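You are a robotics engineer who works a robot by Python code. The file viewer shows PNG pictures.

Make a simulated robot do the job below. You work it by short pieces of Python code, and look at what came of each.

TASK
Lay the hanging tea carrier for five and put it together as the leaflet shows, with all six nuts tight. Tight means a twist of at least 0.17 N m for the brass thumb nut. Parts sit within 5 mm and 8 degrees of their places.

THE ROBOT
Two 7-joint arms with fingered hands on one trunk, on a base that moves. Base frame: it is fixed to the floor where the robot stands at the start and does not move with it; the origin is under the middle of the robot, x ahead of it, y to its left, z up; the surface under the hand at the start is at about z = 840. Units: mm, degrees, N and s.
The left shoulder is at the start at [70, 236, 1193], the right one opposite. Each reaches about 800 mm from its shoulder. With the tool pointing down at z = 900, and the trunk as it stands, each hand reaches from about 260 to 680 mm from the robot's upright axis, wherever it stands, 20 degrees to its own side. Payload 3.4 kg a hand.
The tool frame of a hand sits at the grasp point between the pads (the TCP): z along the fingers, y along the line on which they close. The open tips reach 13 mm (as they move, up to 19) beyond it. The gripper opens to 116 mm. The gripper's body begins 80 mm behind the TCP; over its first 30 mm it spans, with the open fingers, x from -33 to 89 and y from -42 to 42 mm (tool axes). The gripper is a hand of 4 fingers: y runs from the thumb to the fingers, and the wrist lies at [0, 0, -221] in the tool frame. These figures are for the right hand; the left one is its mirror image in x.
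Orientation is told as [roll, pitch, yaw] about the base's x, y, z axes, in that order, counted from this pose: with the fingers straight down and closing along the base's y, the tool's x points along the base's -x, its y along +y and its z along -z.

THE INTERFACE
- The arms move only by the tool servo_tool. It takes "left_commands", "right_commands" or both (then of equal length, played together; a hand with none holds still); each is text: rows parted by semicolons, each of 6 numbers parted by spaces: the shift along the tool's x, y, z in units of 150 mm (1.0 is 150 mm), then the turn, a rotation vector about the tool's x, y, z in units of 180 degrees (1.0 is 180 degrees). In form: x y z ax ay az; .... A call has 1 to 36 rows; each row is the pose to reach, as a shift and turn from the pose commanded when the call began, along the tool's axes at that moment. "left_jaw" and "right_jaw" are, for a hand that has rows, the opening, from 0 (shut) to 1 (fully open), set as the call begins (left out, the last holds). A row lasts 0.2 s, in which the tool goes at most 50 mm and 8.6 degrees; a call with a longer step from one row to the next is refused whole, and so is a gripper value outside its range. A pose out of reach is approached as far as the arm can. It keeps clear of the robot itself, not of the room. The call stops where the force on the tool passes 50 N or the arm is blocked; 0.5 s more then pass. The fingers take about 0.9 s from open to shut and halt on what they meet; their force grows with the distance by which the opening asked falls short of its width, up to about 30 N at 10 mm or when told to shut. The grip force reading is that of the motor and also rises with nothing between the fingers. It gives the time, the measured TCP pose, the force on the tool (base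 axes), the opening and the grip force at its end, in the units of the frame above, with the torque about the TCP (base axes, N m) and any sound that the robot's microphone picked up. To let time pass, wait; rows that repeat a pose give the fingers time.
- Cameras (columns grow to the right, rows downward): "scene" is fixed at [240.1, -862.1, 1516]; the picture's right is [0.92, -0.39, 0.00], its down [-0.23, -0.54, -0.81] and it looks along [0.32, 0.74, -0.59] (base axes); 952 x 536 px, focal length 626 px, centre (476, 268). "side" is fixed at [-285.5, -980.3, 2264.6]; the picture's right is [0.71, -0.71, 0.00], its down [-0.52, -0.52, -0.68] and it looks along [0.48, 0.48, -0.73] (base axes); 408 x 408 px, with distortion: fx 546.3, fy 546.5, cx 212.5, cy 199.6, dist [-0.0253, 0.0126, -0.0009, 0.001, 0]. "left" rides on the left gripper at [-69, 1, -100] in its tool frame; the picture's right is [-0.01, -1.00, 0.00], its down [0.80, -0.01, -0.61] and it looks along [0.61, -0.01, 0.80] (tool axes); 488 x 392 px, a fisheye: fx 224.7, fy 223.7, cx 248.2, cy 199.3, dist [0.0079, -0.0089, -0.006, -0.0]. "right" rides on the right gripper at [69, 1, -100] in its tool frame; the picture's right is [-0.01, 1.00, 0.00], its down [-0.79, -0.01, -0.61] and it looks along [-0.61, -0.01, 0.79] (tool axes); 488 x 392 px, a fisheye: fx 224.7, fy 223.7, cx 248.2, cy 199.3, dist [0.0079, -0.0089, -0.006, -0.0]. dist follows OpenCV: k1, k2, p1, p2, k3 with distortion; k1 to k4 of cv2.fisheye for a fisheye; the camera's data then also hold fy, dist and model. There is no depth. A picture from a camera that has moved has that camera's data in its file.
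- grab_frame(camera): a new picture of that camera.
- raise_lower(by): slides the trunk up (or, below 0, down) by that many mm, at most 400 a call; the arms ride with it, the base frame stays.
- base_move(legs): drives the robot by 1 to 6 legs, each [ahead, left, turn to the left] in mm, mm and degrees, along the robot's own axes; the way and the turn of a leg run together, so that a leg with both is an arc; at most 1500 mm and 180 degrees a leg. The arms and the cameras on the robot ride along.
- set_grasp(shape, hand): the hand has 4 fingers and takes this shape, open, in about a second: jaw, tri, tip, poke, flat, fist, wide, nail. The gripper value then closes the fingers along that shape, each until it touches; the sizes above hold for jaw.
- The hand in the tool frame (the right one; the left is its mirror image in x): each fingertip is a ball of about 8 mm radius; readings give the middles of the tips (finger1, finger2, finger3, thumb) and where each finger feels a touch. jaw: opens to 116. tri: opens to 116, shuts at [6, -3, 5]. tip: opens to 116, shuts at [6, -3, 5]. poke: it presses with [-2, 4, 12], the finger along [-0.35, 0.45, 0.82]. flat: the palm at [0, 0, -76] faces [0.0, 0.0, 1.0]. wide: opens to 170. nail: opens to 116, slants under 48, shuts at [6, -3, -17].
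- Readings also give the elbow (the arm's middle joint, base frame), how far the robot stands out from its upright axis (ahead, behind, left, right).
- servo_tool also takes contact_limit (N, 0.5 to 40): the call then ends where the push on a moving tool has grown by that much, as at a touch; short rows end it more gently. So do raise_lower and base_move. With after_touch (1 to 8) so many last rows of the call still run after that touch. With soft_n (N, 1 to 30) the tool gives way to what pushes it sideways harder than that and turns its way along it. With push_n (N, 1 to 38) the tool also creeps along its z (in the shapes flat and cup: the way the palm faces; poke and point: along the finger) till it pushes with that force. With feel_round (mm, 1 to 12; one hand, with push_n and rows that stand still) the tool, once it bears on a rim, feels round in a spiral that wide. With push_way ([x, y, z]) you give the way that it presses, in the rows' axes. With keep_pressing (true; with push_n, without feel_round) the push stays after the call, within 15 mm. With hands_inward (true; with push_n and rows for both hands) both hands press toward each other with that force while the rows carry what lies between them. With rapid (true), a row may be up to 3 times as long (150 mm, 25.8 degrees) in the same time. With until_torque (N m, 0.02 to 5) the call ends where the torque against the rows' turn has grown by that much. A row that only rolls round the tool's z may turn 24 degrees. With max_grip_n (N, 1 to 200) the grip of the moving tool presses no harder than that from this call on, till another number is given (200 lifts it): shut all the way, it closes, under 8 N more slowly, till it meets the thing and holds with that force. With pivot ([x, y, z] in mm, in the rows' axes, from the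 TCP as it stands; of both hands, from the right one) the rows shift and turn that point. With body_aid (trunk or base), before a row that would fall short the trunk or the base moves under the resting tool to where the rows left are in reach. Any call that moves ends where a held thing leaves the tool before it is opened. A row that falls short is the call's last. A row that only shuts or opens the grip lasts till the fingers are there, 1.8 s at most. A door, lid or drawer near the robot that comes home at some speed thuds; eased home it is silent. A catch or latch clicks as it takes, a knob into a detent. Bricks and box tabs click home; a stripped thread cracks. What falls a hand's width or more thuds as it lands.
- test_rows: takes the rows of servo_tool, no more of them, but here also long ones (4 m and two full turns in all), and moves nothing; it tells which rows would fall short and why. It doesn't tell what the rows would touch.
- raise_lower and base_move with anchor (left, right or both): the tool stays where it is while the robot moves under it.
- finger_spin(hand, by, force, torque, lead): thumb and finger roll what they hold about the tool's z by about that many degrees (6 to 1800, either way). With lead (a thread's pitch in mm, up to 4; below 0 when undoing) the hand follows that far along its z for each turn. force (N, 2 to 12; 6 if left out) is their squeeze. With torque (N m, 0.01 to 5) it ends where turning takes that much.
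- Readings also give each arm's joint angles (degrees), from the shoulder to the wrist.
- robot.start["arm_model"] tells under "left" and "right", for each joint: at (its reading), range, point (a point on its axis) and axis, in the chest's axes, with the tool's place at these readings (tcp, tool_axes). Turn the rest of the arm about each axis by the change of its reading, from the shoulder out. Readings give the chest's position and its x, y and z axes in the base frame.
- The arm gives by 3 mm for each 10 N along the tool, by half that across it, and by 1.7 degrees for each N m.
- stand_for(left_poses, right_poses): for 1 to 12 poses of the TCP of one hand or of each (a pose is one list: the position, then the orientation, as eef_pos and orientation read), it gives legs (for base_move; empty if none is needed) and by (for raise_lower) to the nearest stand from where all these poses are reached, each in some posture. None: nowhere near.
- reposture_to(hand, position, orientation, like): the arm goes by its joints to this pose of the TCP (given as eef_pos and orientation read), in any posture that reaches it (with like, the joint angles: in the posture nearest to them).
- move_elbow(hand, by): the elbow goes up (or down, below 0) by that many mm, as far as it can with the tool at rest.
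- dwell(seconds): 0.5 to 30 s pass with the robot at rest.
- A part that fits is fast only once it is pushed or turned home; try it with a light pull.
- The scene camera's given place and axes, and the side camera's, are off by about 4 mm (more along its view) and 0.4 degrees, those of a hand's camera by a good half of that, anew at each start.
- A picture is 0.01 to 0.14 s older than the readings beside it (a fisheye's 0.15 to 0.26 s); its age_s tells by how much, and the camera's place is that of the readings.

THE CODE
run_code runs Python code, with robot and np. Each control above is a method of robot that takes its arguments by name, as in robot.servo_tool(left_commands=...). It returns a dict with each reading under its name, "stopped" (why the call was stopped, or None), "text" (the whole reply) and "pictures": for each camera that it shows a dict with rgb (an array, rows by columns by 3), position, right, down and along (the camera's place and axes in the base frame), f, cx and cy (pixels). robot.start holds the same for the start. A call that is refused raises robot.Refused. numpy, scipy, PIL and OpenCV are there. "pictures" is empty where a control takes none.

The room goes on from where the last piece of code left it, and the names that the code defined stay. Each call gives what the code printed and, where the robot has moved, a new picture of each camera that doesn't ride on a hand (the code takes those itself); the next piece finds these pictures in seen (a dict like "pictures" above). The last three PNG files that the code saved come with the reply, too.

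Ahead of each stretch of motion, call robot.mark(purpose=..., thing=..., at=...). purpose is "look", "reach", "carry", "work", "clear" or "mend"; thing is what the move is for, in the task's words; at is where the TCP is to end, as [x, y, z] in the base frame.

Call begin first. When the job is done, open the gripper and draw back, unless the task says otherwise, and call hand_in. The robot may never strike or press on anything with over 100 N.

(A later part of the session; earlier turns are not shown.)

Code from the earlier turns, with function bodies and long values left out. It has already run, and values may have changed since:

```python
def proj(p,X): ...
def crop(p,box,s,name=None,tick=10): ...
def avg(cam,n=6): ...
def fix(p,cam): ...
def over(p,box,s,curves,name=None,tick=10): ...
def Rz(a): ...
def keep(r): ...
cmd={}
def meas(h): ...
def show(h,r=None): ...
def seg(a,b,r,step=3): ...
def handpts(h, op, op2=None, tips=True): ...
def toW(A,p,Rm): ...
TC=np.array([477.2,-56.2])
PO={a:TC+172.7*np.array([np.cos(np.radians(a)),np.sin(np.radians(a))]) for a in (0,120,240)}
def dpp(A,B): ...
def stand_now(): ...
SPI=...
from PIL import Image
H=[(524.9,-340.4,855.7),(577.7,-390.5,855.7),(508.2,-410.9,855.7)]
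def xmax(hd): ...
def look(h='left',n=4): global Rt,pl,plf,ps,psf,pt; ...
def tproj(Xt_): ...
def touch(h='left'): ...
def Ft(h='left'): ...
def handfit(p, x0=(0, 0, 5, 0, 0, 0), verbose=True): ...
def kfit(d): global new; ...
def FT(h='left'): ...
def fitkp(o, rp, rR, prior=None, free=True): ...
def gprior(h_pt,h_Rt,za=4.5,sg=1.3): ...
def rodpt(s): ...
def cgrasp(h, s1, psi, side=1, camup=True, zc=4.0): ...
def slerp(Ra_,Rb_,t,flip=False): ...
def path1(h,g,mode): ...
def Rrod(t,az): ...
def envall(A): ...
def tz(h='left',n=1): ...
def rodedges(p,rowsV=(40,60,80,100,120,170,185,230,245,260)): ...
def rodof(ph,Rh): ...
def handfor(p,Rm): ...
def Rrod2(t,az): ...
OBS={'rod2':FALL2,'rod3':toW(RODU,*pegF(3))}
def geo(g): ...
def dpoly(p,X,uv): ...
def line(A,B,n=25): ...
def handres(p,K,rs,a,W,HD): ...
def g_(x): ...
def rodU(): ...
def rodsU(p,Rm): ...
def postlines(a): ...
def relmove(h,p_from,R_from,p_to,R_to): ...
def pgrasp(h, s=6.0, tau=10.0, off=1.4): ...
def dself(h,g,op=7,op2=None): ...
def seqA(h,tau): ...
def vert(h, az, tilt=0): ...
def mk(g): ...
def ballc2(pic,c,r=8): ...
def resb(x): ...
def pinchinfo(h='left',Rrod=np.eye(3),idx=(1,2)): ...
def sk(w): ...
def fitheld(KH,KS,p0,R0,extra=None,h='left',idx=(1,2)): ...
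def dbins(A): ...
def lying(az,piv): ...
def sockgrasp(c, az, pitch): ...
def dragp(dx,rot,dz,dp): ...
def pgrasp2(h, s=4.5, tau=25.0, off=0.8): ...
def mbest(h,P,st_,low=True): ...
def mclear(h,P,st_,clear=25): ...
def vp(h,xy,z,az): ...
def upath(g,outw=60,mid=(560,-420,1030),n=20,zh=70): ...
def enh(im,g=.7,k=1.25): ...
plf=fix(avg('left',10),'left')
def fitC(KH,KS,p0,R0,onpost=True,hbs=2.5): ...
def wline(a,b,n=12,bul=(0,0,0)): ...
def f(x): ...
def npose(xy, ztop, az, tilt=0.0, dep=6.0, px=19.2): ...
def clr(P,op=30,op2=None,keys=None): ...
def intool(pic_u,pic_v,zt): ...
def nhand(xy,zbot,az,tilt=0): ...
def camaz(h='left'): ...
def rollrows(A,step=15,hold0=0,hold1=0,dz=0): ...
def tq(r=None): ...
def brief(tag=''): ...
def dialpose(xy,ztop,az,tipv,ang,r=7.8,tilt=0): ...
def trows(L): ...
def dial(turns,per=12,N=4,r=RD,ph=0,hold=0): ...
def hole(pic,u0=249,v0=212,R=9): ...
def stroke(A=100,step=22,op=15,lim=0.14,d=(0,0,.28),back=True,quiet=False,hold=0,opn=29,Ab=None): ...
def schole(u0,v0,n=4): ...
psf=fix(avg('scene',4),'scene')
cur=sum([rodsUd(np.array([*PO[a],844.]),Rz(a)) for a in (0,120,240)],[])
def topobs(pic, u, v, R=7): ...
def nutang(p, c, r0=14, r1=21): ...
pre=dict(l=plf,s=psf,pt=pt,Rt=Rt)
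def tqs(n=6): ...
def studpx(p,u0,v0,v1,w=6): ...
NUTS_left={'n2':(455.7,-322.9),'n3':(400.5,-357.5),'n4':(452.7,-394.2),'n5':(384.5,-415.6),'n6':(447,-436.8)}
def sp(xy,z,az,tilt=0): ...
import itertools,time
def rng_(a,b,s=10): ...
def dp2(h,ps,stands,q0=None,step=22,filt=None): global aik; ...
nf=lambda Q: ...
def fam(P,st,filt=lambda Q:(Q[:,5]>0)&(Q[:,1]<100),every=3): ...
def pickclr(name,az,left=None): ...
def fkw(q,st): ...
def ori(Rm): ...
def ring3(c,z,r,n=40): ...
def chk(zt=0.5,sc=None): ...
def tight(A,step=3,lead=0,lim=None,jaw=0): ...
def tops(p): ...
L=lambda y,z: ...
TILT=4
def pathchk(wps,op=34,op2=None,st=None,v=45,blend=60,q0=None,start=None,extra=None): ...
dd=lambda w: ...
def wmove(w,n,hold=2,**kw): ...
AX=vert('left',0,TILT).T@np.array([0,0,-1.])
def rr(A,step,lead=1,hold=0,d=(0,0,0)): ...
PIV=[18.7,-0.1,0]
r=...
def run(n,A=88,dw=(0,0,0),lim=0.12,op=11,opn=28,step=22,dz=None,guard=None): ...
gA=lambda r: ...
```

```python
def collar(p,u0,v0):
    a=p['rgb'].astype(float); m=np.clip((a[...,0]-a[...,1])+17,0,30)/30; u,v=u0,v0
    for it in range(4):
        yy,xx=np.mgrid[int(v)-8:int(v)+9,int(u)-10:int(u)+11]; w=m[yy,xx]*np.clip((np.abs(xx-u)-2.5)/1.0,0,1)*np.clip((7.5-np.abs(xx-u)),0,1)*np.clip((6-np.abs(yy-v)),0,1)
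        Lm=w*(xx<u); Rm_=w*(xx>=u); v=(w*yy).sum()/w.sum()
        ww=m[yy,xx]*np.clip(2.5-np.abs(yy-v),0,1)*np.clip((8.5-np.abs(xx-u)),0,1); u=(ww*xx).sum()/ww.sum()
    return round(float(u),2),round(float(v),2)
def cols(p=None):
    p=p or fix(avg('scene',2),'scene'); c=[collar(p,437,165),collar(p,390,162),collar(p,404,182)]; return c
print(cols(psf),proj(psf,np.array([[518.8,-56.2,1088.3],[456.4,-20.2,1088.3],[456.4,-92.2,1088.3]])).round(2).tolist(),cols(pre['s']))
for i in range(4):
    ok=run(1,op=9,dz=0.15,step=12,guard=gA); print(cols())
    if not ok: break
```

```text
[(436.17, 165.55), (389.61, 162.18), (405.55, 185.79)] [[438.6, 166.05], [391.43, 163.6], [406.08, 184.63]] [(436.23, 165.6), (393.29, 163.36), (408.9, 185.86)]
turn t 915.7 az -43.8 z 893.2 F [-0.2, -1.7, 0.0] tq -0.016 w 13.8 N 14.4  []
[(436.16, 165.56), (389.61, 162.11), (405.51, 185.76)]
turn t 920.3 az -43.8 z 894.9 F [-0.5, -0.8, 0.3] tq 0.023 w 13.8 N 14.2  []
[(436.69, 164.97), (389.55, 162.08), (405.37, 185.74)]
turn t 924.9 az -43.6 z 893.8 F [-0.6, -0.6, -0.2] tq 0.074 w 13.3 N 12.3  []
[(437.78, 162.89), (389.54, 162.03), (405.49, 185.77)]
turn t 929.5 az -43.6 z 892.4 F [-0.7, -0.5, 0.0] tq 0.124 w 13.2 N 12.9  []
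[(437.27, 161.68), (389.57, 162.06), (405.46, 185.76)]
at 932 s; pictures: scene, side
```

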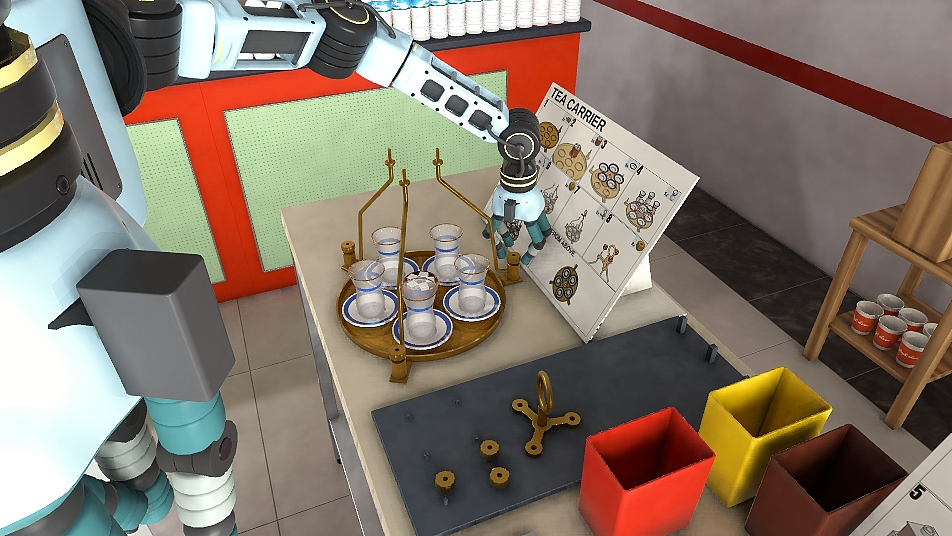

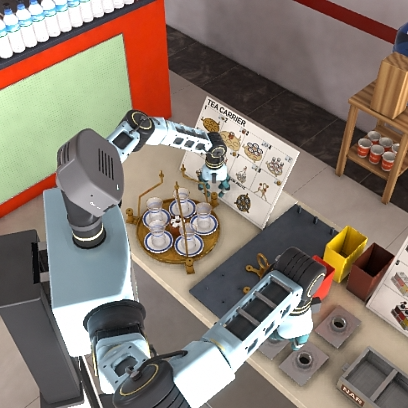

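```python
def tight(A,step=3,lead=0,lim=None,jaw=0,hold=0):
    a=[0]*lead+list(np.linspace(0,A,int(np.ceil(abs(A)/step))+1)[1:])+[A]*hold
    kw=dict(until_torque=lim) if lim else {}
    if jaw is not None: kw['left_jaw']=jaw
    r=keep(robot.servo_tool(left_commands='; '.join('0 0 0 %.5f %.5f %.5f'%tuple(AX*v/180) for v in a),pivot=PIV,**kw)); brief('tight'); cmd.clear(); return r
def finish(first=24,goal=0.29,maxA=84):
    tot=0; A=first; ims=[]
    while tot+A<=maxA:
        r=tight(A,lead=3 if tot==0 else 0,lim=0.33); tot+=A; t_=tq()
        if r['stopped'] or t_>goal-0.015: break
        A=float(np.clip((goal+0.01-t_)/0.006,6,24))
    return t_
finish(); print(cols())
crop(fix(avg('left',1),'left'),(208,160,288,240),10,'a.png')
```

```text
tight t 935.8 az 20.8 z 894.0 F [2.7, 0.6, 1.1] tq 0.172 w 3.5 N 30.4  []
tight t 937.8 az -0.5 z 893.9 F [0.1, -1.7, -1.3] tq 0.218 w 3.5 N 29.7  []
tight t 939.2 az -14.0 z 893.3 F [0.3, -2.0, 0.0] tq 0.285 w 3.6 N 30.4  []
[(437.07, 161.25), (389.52, 162.11), (405.4, 185.75)]
at 939 s; pictures: scene, side, a.png
```

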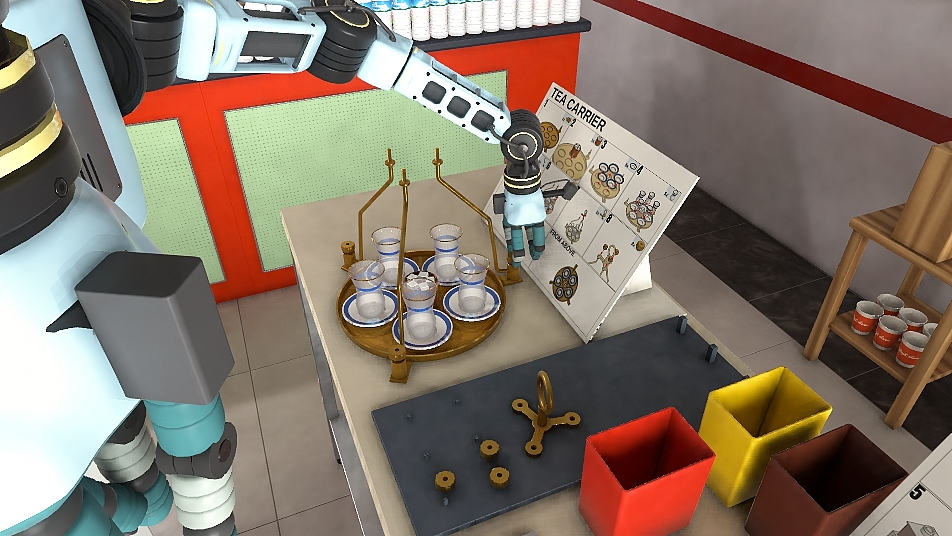

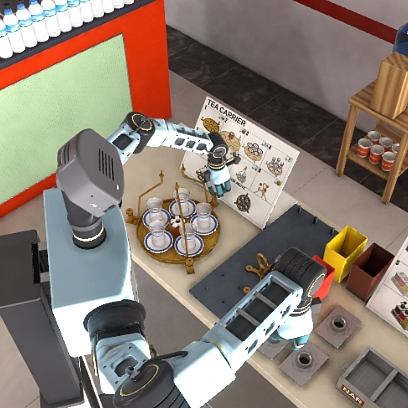

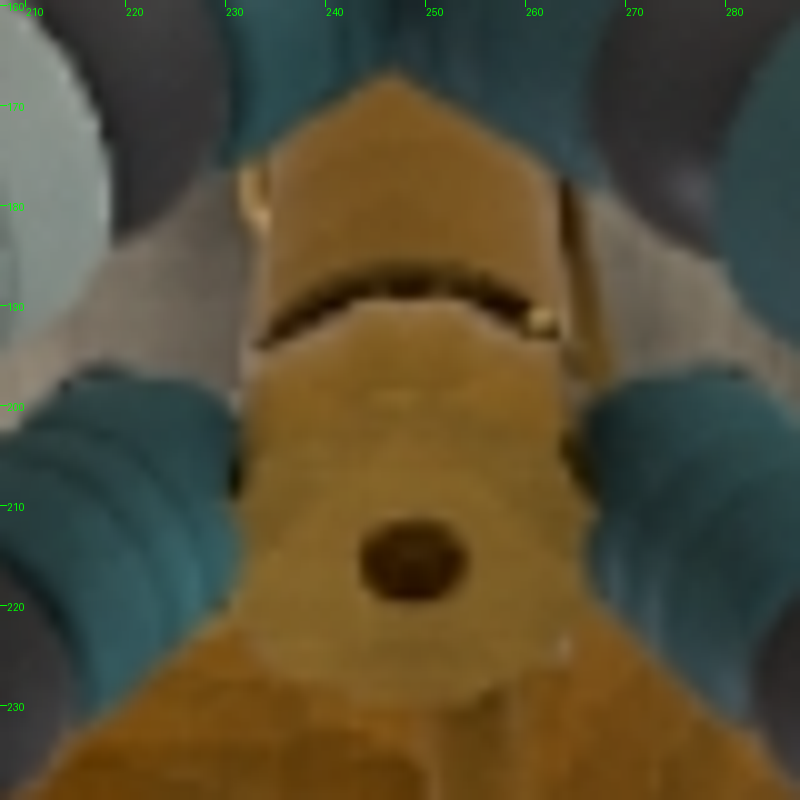

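```python
J=proj(psf,np.array([[518.8,-56.2,1088.3],[518.8,-57.2,1088.3]])); J=J[1]-J[0]; print('px per mm back',J)
c0=np.array(cols()[0])
r=keep(robot.servo_tool(left_commands='; '.join('0 0 0 %.5f %.5f %.5f'%tuple(-AX*a/180) for a in [2.5,5,7.5,9.5,11,11,11]),pivot=PIV)); brief('back')
for i in range(10):
    c=np.array(collar(fix(avg('scene',1),'scene'),437,163)); s_=(c-c0)@J/(J@J); print(c,round(s_,1))
    if s_>7: break
if s_>6.5:
    robot.mark(purpose='clear',thing='brass thumb nut on the far rod',at=meas('left')[0].tolist())
    r=keep(robot.servo_tool(left_commands='0 0 0 0 0 0; 0 0 0 0 0 0',left_jaw=28/116)); brief('open'); look('left',3); print(cols(psf),tops(psf))
```

```text
px per mm back [0.23115417 0.27981097]
back t 940.7 az -3.7 z 894.9 F [-1.32, -1.29, -0.68] tq -0.085 w 3.3 N 30.1  []
[437.33 161.69] 1.4
[437.33 161.69] 1.4
[437.32 161.69] 1.4
[437.32 161.69] 1.4
[437.35 161.68] 1.4
[437.31 161.7 ] 1.4
[437.32 161.66] 1.3
[437.31 161.69] 1.4
[437.31 161.68] 1.4
[437.3  161.68] 1.4
at 941 s; pictures: scene, side
```

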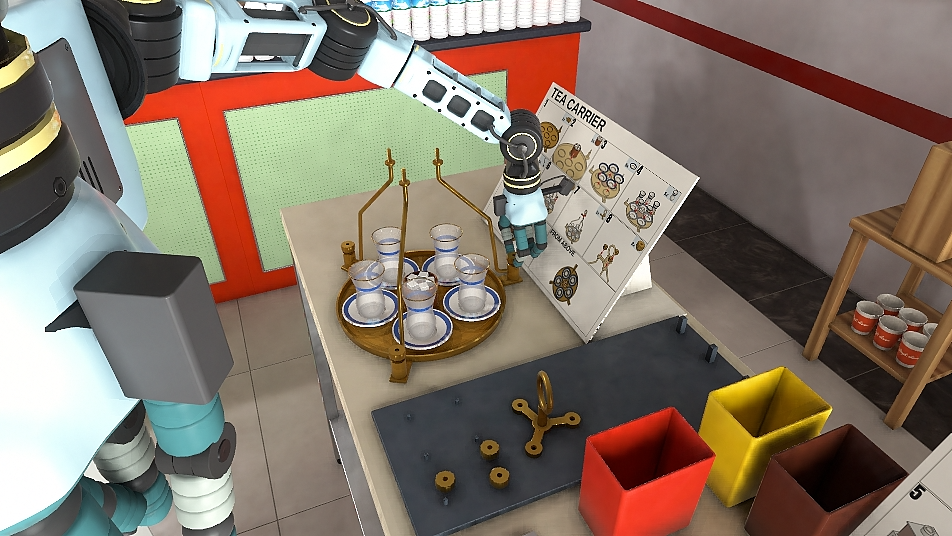

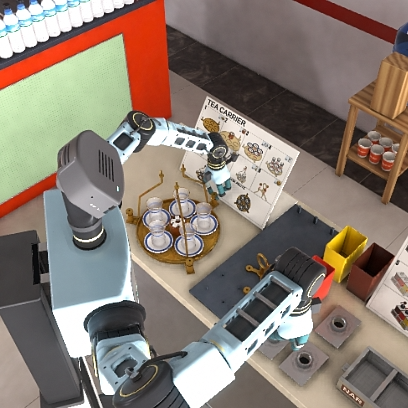

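```python
def sA(): 
    c=np.array(collar(fix(avg('scene',2),'scene'),437,163)); return round(float((c-c0)@J/(J@J)),1)
for i in range(3):
    r=keep(robot.dwell(seconds=2)); s_=sA(); print(s_,tq())
    if s_>7: break
```

```text
2.3 -0.077
3.0 -0.073
3.8 -0.004
at 947 s; pictures: scene, side
```

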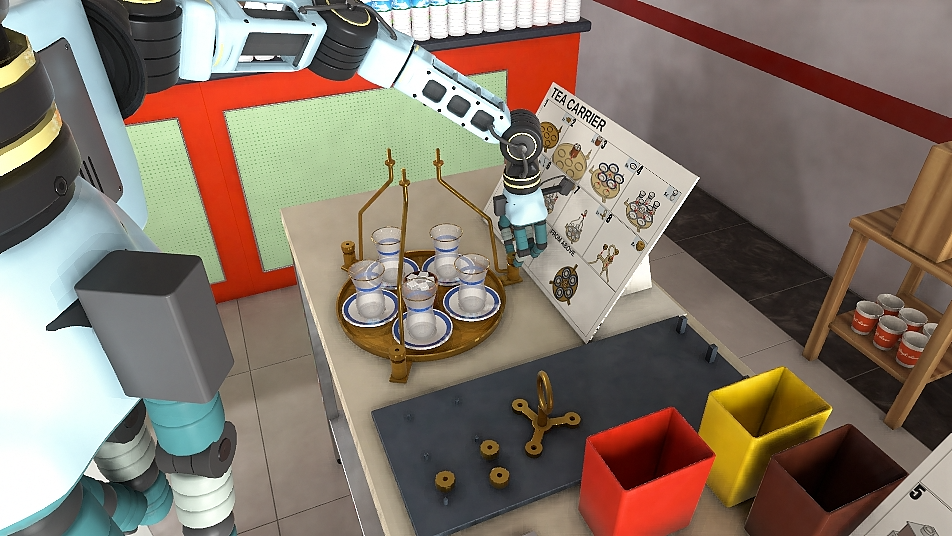

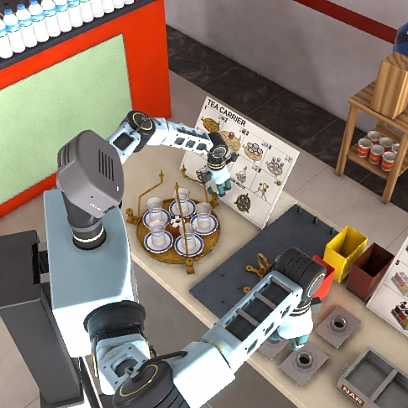

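```python
r=keep(robot.servo_tool(left_commands='; '.join('0 0 0 %.5f %.5f %.5f'%tuple(-AX*a/180) for a in [1.2,2.4,2.4]),pivot=PIV)); brief('back')
for i in range(7):
    r=keep(robot.dwell(seconds=1.5)); s_=sA(); print(s_,tq())
    if s_>7.3: break
if s_>6.5:
    robot.mark(purpose='clear',thing='brass thumb nut on the far rod',at=meas('left')[0].tolist())
    r=keep(robot.servo_tool(left_commands='0 0 0 0 0 0; 0 0 0 0 0 0',left_jaw=28/116)); brief('open'); look('left',3); print(cols(psf),tops(psf))
    crop(plf,(0,0,488,392),2,'a.png',tick=40)
```

```text
back t 947.6 az -1.3 z 894.6 F [-2.0, -0.3, 0.4] tq -0.066 w 3.3 N 30.2  []
5.0 -0.046
5.3 -0.07
5.9 -0.033
6.0 -0.036
6.3 -0.021
6.3 -0.061
6.3 -0.047
at 958 s; pictures: scene, side
```

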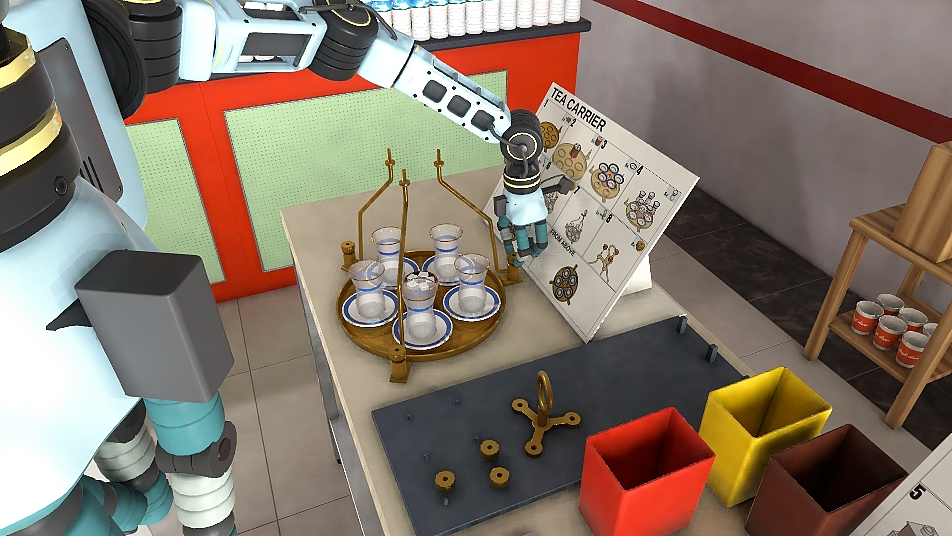

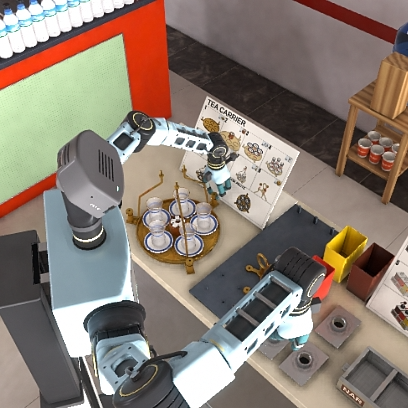

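```python
look('left',4)
NOM=np.array([[518.8,-56.2],[456.4,-20.2],[456.4,-92.2]])
def tipuv(p,u0,v0):
    a=p['rgb'].astype(float); m=np.clip((a[...,0]-a[...,1])+17,0,35)/35
    u=studpx(p,u0,v0+3,v0+9,7); ui=int(round(u)); prof=m[v0-6:v0+8,ui-4:ui+5].sum(1); full=prof[-4:].mean(); v=v0+8-0.5-np.clip(prof/full,0,1).sum()
    return u,round(v,2)
def solve_tops(p):
    ob=np.array([tipuv(p,438,150),tipuv(p,389,148),tipuv(p,404,168)]); print(ob.tolist())
    from scipy.optimize import least_squares
    tv=np.array([[0,1.],[-.866,-.5],[.866,-.5]])
    def f(x):
        P_=NOM+tv*x[:3,None]; a=proj(p,np.c_[P_,np.full(3,1102.)])[:,0]+x[3]; b=proj(p,np.c_[P_,np.full(3,1110.)])[:,1]+x[4]
        return np.r_[a-ob[:,0],b-ob[:,1],x[3]*.1]
    s=least_squares(f,np.zeros(5)); print('tangential',s.x[:3].round(1),'bias',s.x[3:].round(2),'res',s.fun.round(2))
solve_tops(psf)
over(psf,(375,135,460,200),12,[np.array([[*c,1080],[*c,1110]]) for c in NOM]+[ring3(c,1088.3,8) for c in NOM],'a.png')
over(plf,(174,180,324,330),6,cur if isinstance(cur,list) else [],'b.png',tick=20)
```

```text
[[437.84, 149.26], [388.46, 148.41], [403.31, 167.84]]
tangential [ 1.7  4.6 -2.9] bias [-0.03 -2.99] res [-0.03  0.02  0.    0.02  0.04 -0.07 -0.  ]
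at 958 s; pictures: a.png, b.png
```

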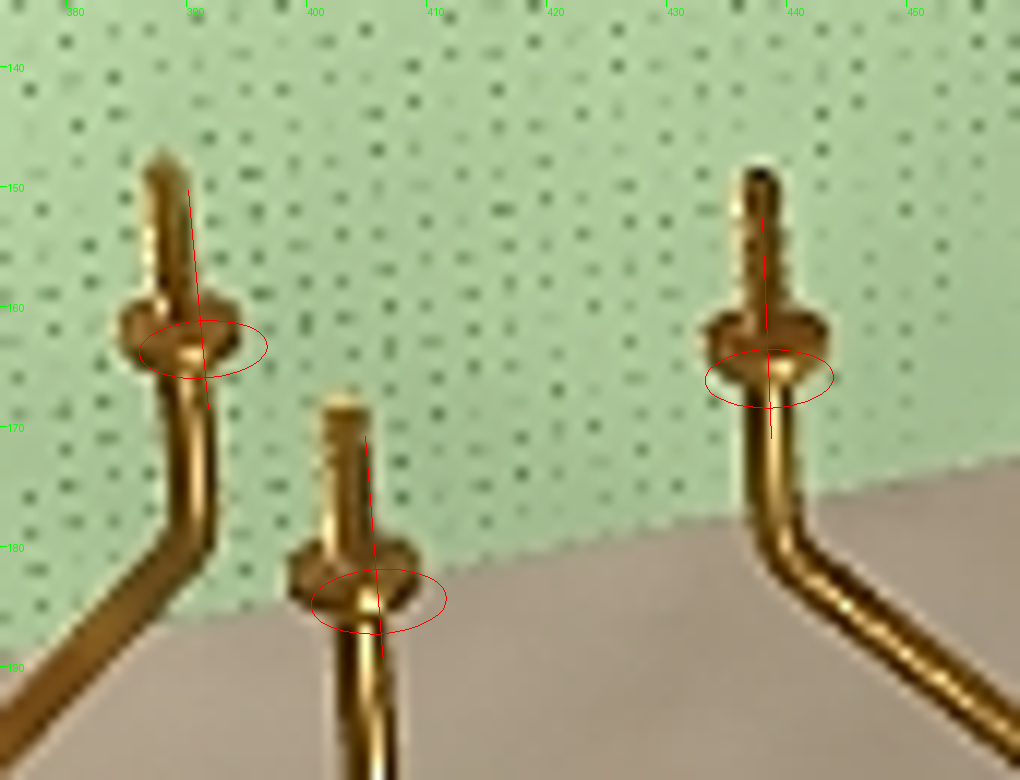

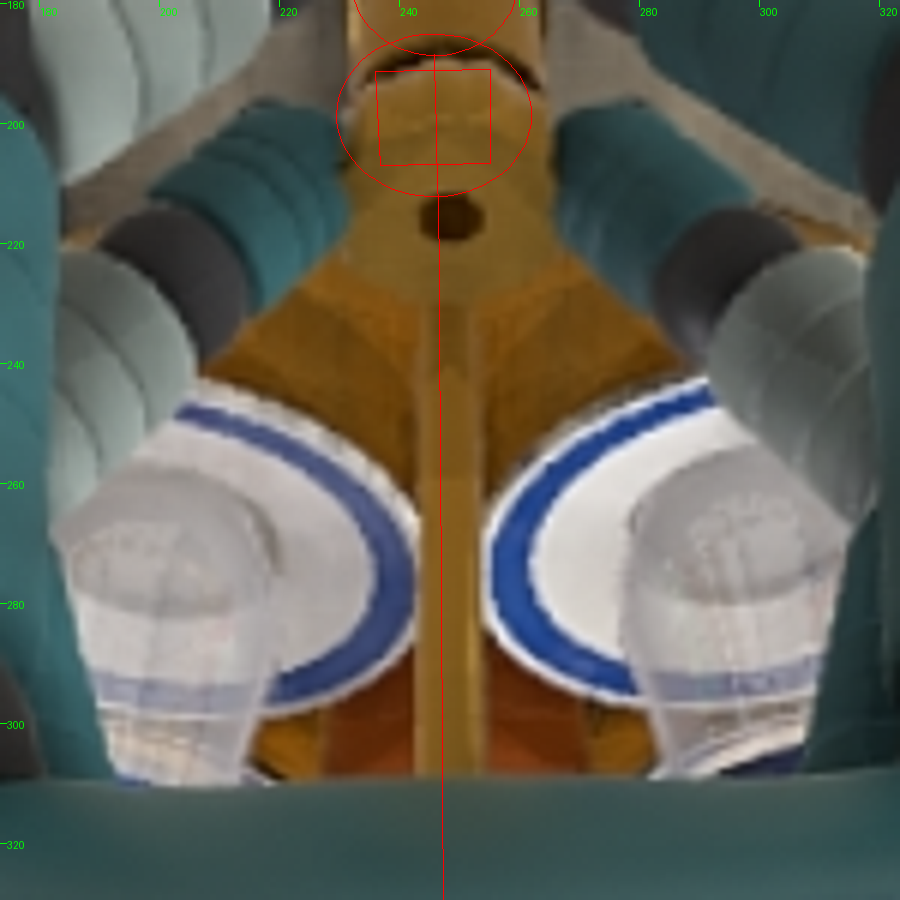

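```python
robot.mark(purpose='clear',thing='brass thumb nut on the far rod',at=[668,-56,985])
r=keep(robot.servo_tool(left_commands='0 0 0 0 0 0; 0 0 0 0 0 0',left_jaw=28/116)); brief('open'); cmd.clear()
import cv2
def rect(p,y0,y1,s0,s1,k=4):
    Y,S=np.meshgrid(np.arange(y0,y1,-1/k),np.arange(s1,s0,-1/k)); n_=np.array([.563,1])/np.hypot(.563,1)
    W=np.c_[(679+S*n_[0]).ravel(),Y.ravel(),(842+S*n_[1]).ravel()]; q=proj(p,W).reshape(*Y.shape,2).astype(np.float32)
    return Image.fromarray(cv2.remap(p['rgb'],q[...,0],q[...,1],cv2.INTER_CUBIC))
ps_=fix(avg('scene',16),'scene'); rect(ps_,165,-262,0,200,3.4).save('a.png')
pl_=fix(avg('left',4),'left'); crop(pl_,(0,0,488,392),2,'b.png',tick=40)
```

```text
open t 959.3 az -1.2 z 894.7 F [-0.76, -0.51, -0.14] tq -0.02 w 27.8 N 0.0  []
at 959 s; pictures: scene, side, a.png, b.png
```

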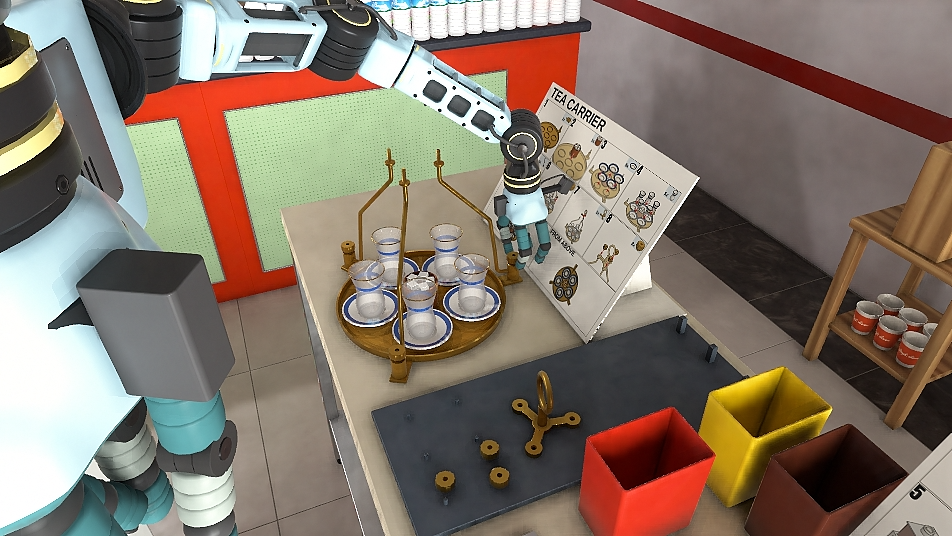

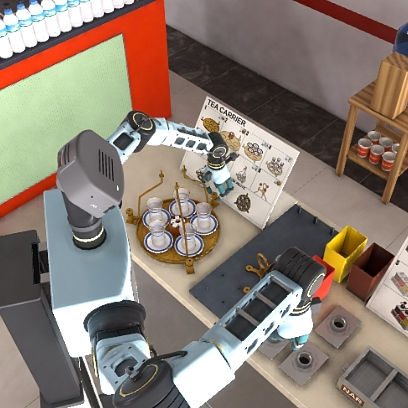

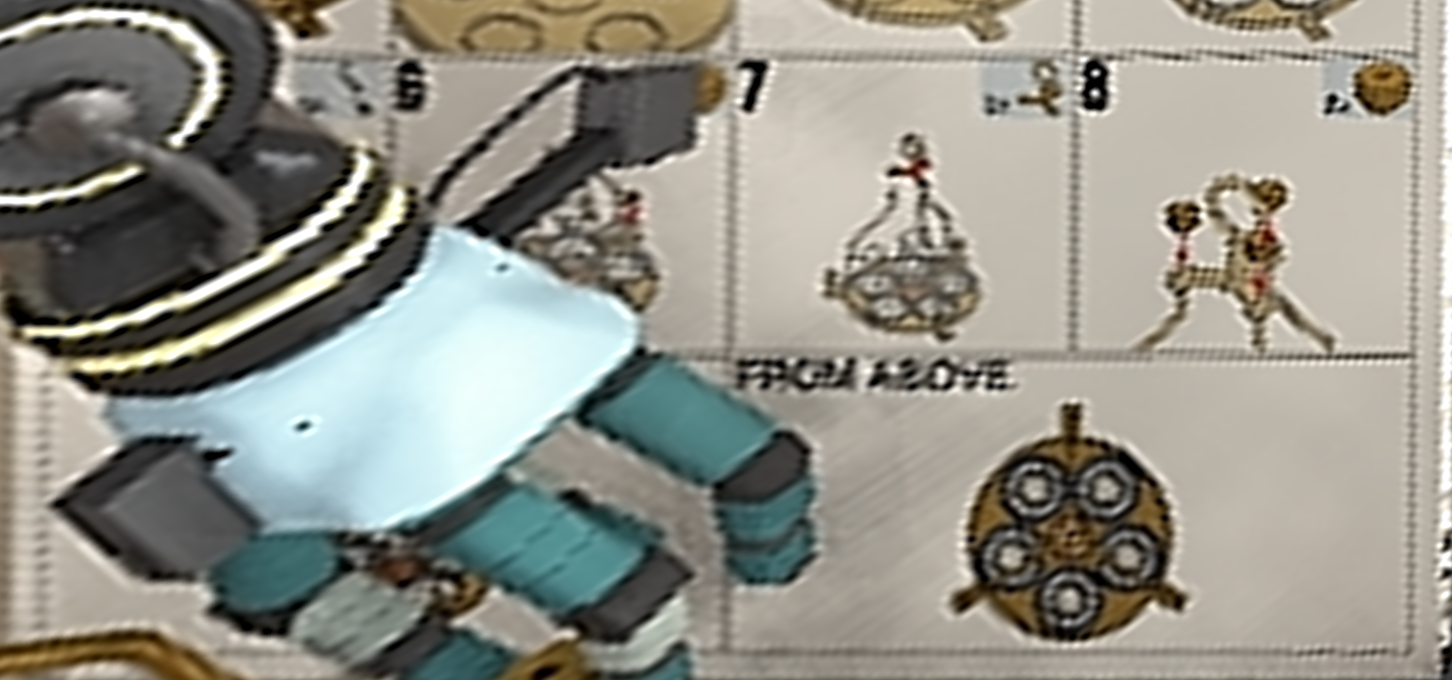

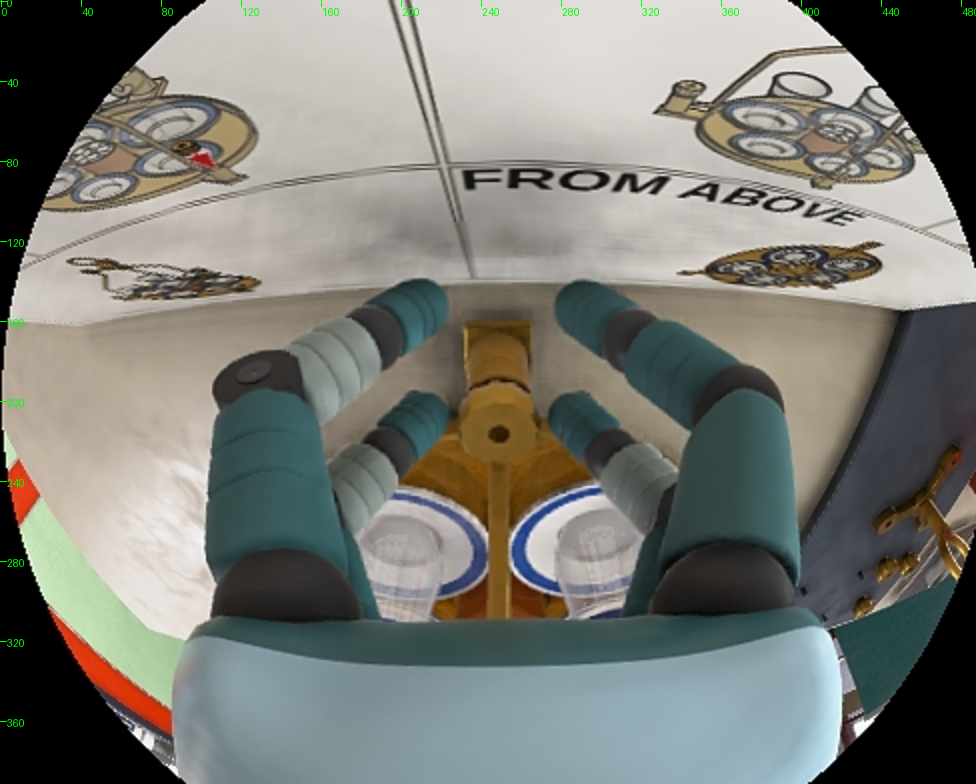

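```python
r=keep(robot.raise_lower(by=90)); cmd.clear(); show('left'); print(r['chest position'],r['left_elbow'])
OBS['nutA']=np.array([[*PO[0],z,13] for z in (860,870,882)])
look('left',6); rect(plf,-45,-262,0,200,5).save('a.png')
p0,R0=meas('left')
wps=[(np.array([655,-56,1090.]),vert('left',0,2)),(np.array([570,-56,1150.]),vert('left',0)),(np.array([485,-56,1140.]),vert('left',0))]
ps,qs=pathchk(wps,op=28,v=40,blend=50)
pathchk([(np.array([440,-56,1130.]),vert('left',0)),(np.array([420,-56,1108.]),vert('left',0))],op=56,start=wps[-1],q0=qs[-1][0]);
```

```text
t 961.1  | pos [668.8, -57.6, 983.7] ori [0.0, -3.9, -1.2] F [0.7, -0.3, -0.4] T [-0.01, 0.0, 0.02] w 27.5 grip 0.2 q [  70.   63. -105.   57.  -81.   53.  -68.]
[-8.2, -283.8, 1424.4] [400.2, 17.0, 1367.2]
10 rows {'leaf': 62, 'glass': 87, 'bins': 381, 'table': 137, 'spider': 276, 'rod3': 23, 'rod1': 19, 'rod2': 20, 'nutB': 272, 'nutC': 272, 'nutA': 88} arm 112 err 0.0 margin 7 [  87.  105. -100.  123.  -96.   79.  -42.]
every row is in reach
left fingertips at the last pose, as now bent (base frame): [[503.0, -34.0, 1135.0], [465.0, -33.0, 1135.0], [465.0, -77.0, 1135.0], [503.0, -77.0, 1136.0]]
4 rows {'leaf': 294, 'glass': 160, 'bins': 420, 'table': 251, 'spider': 323, 'rod3': 39, 'rod1': -2, 'rod2': 5, 'nutB': 228, 'nutC': 228, 'nutA': 277} arm 176 err 0.0 margin 9 [  83.  114. -106.  135. -104.   72.  -37.]
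at 961 s; pictures: scene, side, a.png
```

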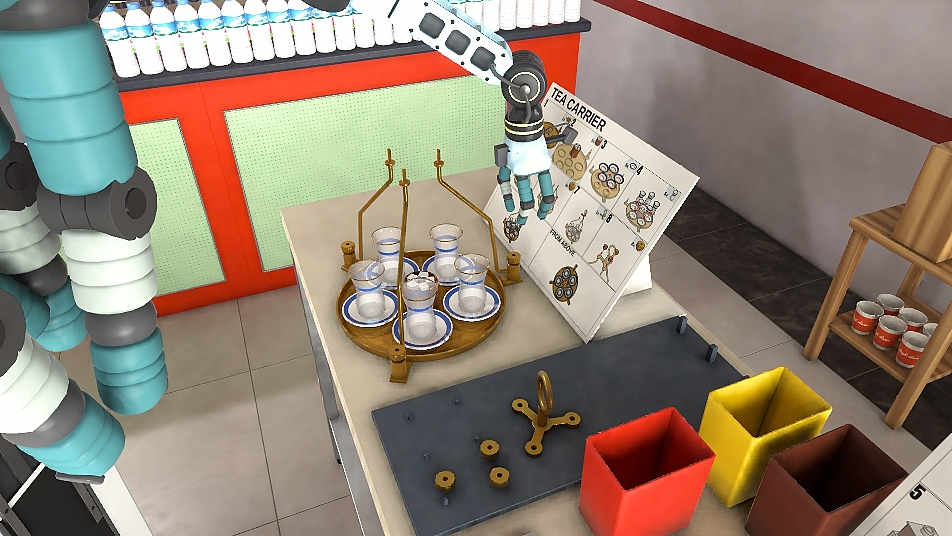

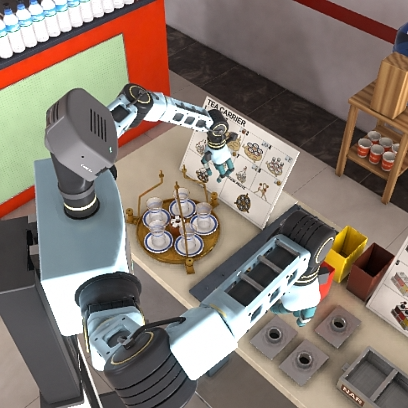

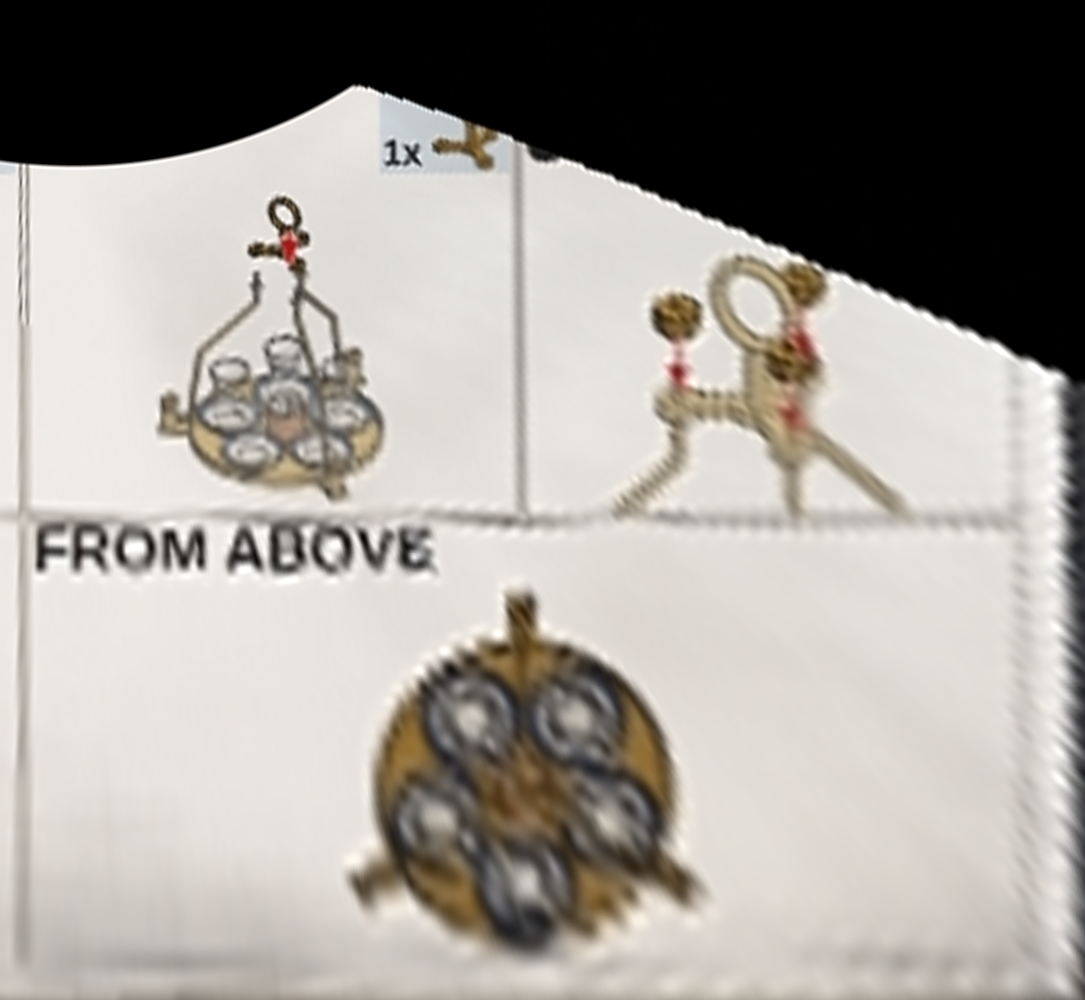

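```python
print(SPI.shape,SPI.min(0).round(1),SPI.max(0).round(1),H)
SC=np.array([536.8,-380.6]); a2=np.degrees(np.arctan2(-390.5-SC[1],577.7-SC[0])); print(a2)
def spider(c,z0,yaw,R=24,zc=59,rw=3.6):
    # z0: underside of the plate; yaw: azimuth of the arm that is normal to the ring
    P_=[seg((0,0,6),(0,0,zc-R),6)]
    for k in range(3):
        e=Rz(120*k)@[42,0,0]; P_+=[seg((0,0,3),e+[0,0,3],5)]+[np.array([[*(e+Rz(a)@[7,0,3]),3.5] for a in range(0,360,45)])]
    t=np.radians(np.arange(0,360,10)); P_.append(np.c_[0*t,R*np.cos(t),zc+R*np.sin(t),rw+0*t])
    A=np.vstack(P_); A[:,:3]=A[:,:3]@Rz(yaw).T+[c[0],c[1],z0]; return A
ST=spider(TC,1091.5,0); TOP={k:np.array(TC)+42*np.array([np.cos(np.radians(a)),np.sin(np.radians(a))]) for k,a in (('A',0),('B',120),('C',240))}
for k,a0 in (('A',0),('B',120),('C',-120)):
    others=np.array([[*TOP[j],1107,12.5] for j in TOP if j!=k]); E=np.vstack([ST,others])
    for tilt in (0,-8):
        print(k,tilt,{a0+d:round(min(dpp(toW(handpts('left',*o),*sp(TOP[k],1114,a0+d,tilt)),E[E[:,2]>1099]) for o in ((28,28),(2,23)))) for d in range(-70,71,10)})
t=np.linspace(0,2*np.pi,40); ringc=(np.c_[0*t,24*np.cos(t),59+24*np.sin(t)])@Rz(a2).T+[*SC,849.5]
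over(ps_,(500,360,590,465),9,[ringc]+[np.array([[*v,856]]) for v in ((524.9,-340.4),(577.7,-390.5),(507.8,-411))],'a.png')
```

```text
(46, 4) [ 495.  -422.6  850.     8. ] [ 579.  -338.6  910.    30. ] [(524.9, -340.4, 855.7), (577.7, -390.5, 855.7), (508.2, -410.9, 855.7)]
-13.606945949129853
A 0 {-70: -8, -60: -13, -50: -6, -40: 2, -30: 10, -20: 17, -10: 24, 0: 29, 10: 24, 20: 17, 30: 9, 40: 2, 50: -6, 60: -13, 70: -7}
A -8 {-70: -10, -60: -10, -50: -2, -40: 6, -30: 15, -20: 22, -10: 28, 0: 31, 10: 27, 20: 22, 30: 15, 40: 6, 50: -2, 60: -10, 70: -10}
B 0 {50: -8, 60: -4, 70: 0, 80: 5, 90: 9, 100: 13, 110: 17, 120: 20, 130: 24, 140: 24, 150: 21, 160: 16, 170: 11, 180: 5, 190: 0}
B -8 {50: -6, 60: -2, 70: 2, 80: 6, 90: 10, 100: 14, 110: 18, 120: 21, 130: 25, 140: 24, 150: 21, 160: 17, 170: 13, 180: 7, 190: 2}
C 0 {-190: -1, -180: 5, -170: 11, -160: 16, -150: 21, -140: 24, -130: 24, -120: 20, -110: 17, -100: 13, -90: 8, -80: 4, -70: 0, -60: -4, -50: -8}
C -8 {-190: 2, -180: 7, -170: 13, -160: 17, -150: 21, -140: 24, -130: 24, -120: 21, -110: 18, -100: 14, -90: 10, -80: 6, -70: 2, -60: -2, -50: -6}
at 961 s; pictures: a.png
```

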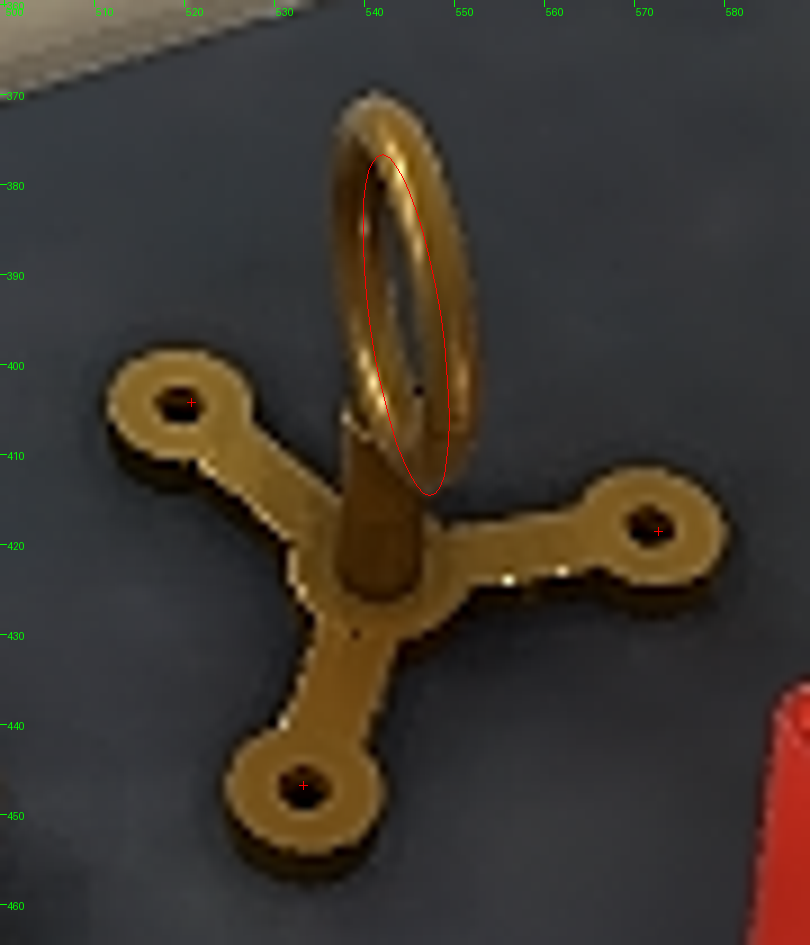

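```python
fl=lambda Q:(Q[:,5]>0)&(Q[:,1]<85)&(Q[:,4]<0)
res=[]
for hd,y,dx in itertools.product([0,-15,-30],[-680,-640,-600,-560,-500,-440],[0,-50]):
    st=(xmax(hd)-5+dx,y,hd,1424); v=[]
    for ps in ([sp(TOP['A'],1114,a) for a in rng_(35,-35,15)],[sp(TOP['B'],1114,a) for a in rng_(178,82,15)],[sp(TOP['C'],1114,a) for a in rng_(272,182,15)],[(np.array([*SC,914.]),vert('left',76))],[(np.array([*TC,1180.]),vert('left',90))],[sp(NUTS_left['n5'],865,-130)],[(np.array([420,-56,1108.]),vert('left',0))]):
        v.append(round(dp2('left',ps,st,filt=fl)[0]))
    res.append((min(v[:5]),np.round(st).tolist(),v))
for r_ in sorted(res,key=lambda r:-r[0])[:12]: print(r_)
```

```text
(10, [5.0, -640.0, -15.0, 1424.0], [18, 22, 10, 27, 19, 26, 22])
(10, [-11.0, -640.0, -30.0, 1424.0], [14, 19, 10, 26, 12, 22, 17])
(9, [-61.0, -500.0, -30.0, 1424.0], [25, 18, 9, 24, 13, 25, 17])
(8, [5.0, -600.0, -15.0, 1424.0], [24, 22, 8, 27, 18, 26, 21])
(6, [5.0, -560.0, -15.0, 1424.0], [23, 21, 6, 27, 17, 24, 20])
(6, [-61.0, -600.0, -30.0, 1424.0], [7, 20, 6, 24, 15, 25, 18])
(6, [-61.0, -560.0, -30.0, 1424.0], [23, 20, 6, 24, 13, 26, 17])
(6, [-11.0, -440.0, -30.0, 1424.0], [18, 14, 6, 26, 8, 25, 13])
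(6, [-61.0, -440.0, -30.0, 1424.0], [24, 16, 6, 25, 13, 24, 16])
(5, [-11.0, -600.0, -30.0, 1424.0], [24, 18, 5, 25, 10, 25, 16])
(4, [32.0, -640.0, 0.0, 1424.0], [12, 24, 4, 25, 19, 23, 22])
(4, [-45.0, -600.0, -15.0, 1424.0], [7, 22, 4, 26, 17, 24, 25])
at 961 s; pictures: none, as the robot has not moved
```

```python
st=stand_now(); S2=(5,-635,-15,1424)
for s_ in (st,S2):
    print(np.round(s_))
    for P in ((np.array([485,-56,1140.]),vert('left',0)),(np.array([425,-56,1108.]),vert('left',0))): fam(P,s_); print()
for a in (182,225,268): print(a); fam(sp(TOP['C'],1114,a),S2)
```

```text
[ -10. -284.  -30. 1424.]
   sw -30.0 [ -27.   54.   34.  123. -117.  108.  -51.] m 7 elbow [ 242.  110. 1281.] clr 182
   sw -15.0 [ -44.   65.   42.  123. -108.   96.  -46.] m 19 elbow [ 249.  136. 1337.] clr 198
   sw 105.0 [ 143.   11.  142.  123.   35.   26. -129.] m 5 elbow [ 355. -141. 1624.] clr 205
   sw 120.0 [ 134.    0.  136.  123.   58.   35. -146.] m 11 elbow [ 360. -199. 1601.] clr 205

   sw -30.0 [ -41.   44.   38.  134. -123.  104.  -51.] m 10 elbow [ 179.  114. 1269.] clr 172
   sw -15.0 [ -55.   54.   45.  134. -115.   93.  -44.] m 10 elbow [ 194.  143. 1326.] clr 175
   sw 75.0 [160.  36. 144. 134. -60.  16. -49.] m 3 elbow [ 334.   -8. 1617.] clr 176
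   sw 105.0 [ 142.   12.  142.  134.   60.   16. -156.] m 5 elbow [ 362. -136. 1618.] clr 176
   sw 120.0 [ 133.    1.  139.  134.   79.   29. -168.] m 4 elbow [ 367. -197. 1594.] clr 176

[   5 -635  -15 1424]
   sw -60.0 [  10.   53.   39.   67. -148.  110. -120.] m 5 elbow [ 239. -216. 1279.] clr 181
   sw -45.0 [   1.   60.   35.   67. -133.  105. -114.] m 10 elbow [ 220. -195. 1300.] clr 189
   sw -30.0 [ -10.   67.   32.   67. -120.   99. -109.] m 16 elbow [ 207. -177. 1328.] clr 197
   sw -15.0 [ -24.   74.   33.   67. -106.   92. -106.] m 21 elbow [ 200. -165. 1360.] clr 203
   sw 0.0 [ -50.   81.   47.   67.  -94.   84. -105.] m 14 elbow [ 200. -159. 1395.] clr 205
   sw 75.0 [ 148.   57.  144.   67.  -19.   53. -127.] m 3 elbow [ 283. -216. 1525.] clr 206
   sw 90.0 [ 138.   50.  139.   67.    0.   51. -136.] m 8 elbow [ 308. -240. 1529.] clr 206
   sw 105.0 [ 130.   44.  133.   67.   19.   53. -146.] m 14 elbow [ 333. -265. 1525.] clr 206
   sw 120.0 [ 121.   39.  127.   67.   37.   56. -155.] m 17 elbow [ 356. -288. 1512.] clr 206
   sw 0.0 [ 130.   99. -133.   67.  -94.   84. -105.] m 14 elbow [ 200. -159. 1395.] clr 205
   sw 15.0 [  62.   96.  -79.   67.  -81.   76. -105.] m 11 elbow [ 206. -159. 1430.] clr 205

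   sw -60.0 [  -5.   44.   53.   80. -148.  111. -123.] m 4 elbow [ 187. -225. 1242.] clr 167
   sw -45.0 [ -17.   50.   50.   80. -134.  105. -115.] m 10 elbow [ 164. -200. 1267.] clr 172
   sw -30.0 [ -30.   57.   50.   80. -121.   98. -109.] m 17 elbow [ 147. -179. 1300.] clr 175
   sw -15.0 [ -46.   63.   52.   80. -109.   90. -106.] m 20 elbow [ 139. -163. 1339.] clr 175
   sw 75.0 [ 160.   58.  130.   80.  -22.   43. -128.] m 10 elbow [ 254. -203. 1535.] clr 176
   sw 90.0 [ 147.   52.  130.   80.    0.   41. -142.] m 17 elbow [ 288. -228. 1541.] clr 176
   sw 105.0 [ 135.   45.  128.   80.   22.   43. -155.] m 17 elbow [ 320. -256. 1535.] clr 176
   sw 120.0 [ 124.   40.  124.   80.   42.   48. -166.] m 6 elbow [ 349. -283. 1519.] clr 176

182
   sw -45.0 [ -16.   49.   47.   87. -133.  108.   74.] m 7 elbow [ 165. -205. 1260.] clr 173
   sw -30.0 [ -29.   56.   47.   87. -120.  100.   80.] m 15 elbow [ 149. -181. 1296.] clr 176
   sw -15.0 [ -45.   63.   50.   87. -109.   91.   84.] m 21 elbow [ 141. -163. 1338.] clr 177
   sw 75.0 [159.  54. 133.  87. -23.  40.  60.] m 11 elbow [ 261. -217. 1552.] clr 178
   sw 90.0 [146.  47. 132.  87.   0.  38.  45.] m 15 elbow [ 296. -247. 1558.] clr 178
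   sw 105.0 [135.  39. 130.  87.  23.  40.  29.] m 17 elbow [ 329. -279. 1552.] clr 178
   sw 120.0 [125.  33. 125.  87.  43.  46.  17.] m 22 elbow [ 358. -310. 1535.] clr 178
225
   sw -45.0 [ -15.   48.   45.   88. -133.  108.  119.] m 7 elbow [ 166. -207. 1258.] clr 173
   sw -30.0 [ -28.   56.   45.   88. -120.  100.  125.] m 15 elbow [ 151. -182. 1295.] clr 176
   sw -15.0 [ -44.   64.   49.   88. -109.   91.  129.] m 22 elbow [ 144. -163. 1337.] clr 177
   sw 75.0 [158.  53. 135.  88. -24.  39. 105.] m 12 elbow [ 265. -221. 1555.] clr 178
   sw 90.0 [146.  45. 134.  88.   0.  37.  89.] m 13 elbow [ 299. -253. 1561.] clr 178
   sw 105.0 [135.  38. 131.  88.  24.  39.  73.] m 16 elbow [ 332. -286. 1555.] clr 178
   sw 120.0 [125.  31. 126.  88.  44.  45.  61.] m 21 elbow [ 361. -319. 1537.] clr 178
268
   sw -45.0 [ -13.   49.   43.   87. -133.  108.  163.] m 7 elbow [ 176. -207. 1260.] clr 171
   sw -30.0 [ -25.   57.   42.   87. -120.  100.  169.] m 3 elbow [ 161. -182. 1296.] clr 175
   sw 75.0 [155.  53. 138.  87. -23.  40. 149.] m 9 elbow [ 272. -224. 1552.] clr 178
   sw 90.0 [144.  45. 136.  87.   0.  38. 134.] m 11 elbow [ 305. -256. 1558.] clr 178
   sw 105.0 [134.  37. 132.  87.  23.  40. 119.] m 15 elbow [ 336. -290. 1552.] clr 178
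   sw 120.0 [124.  30. 128.  87.  44.  45. 106.] m 19 elbow [ 364. -323. 1535.] clr 178
at 961 s; pictures: none, as the robot has not moved
```

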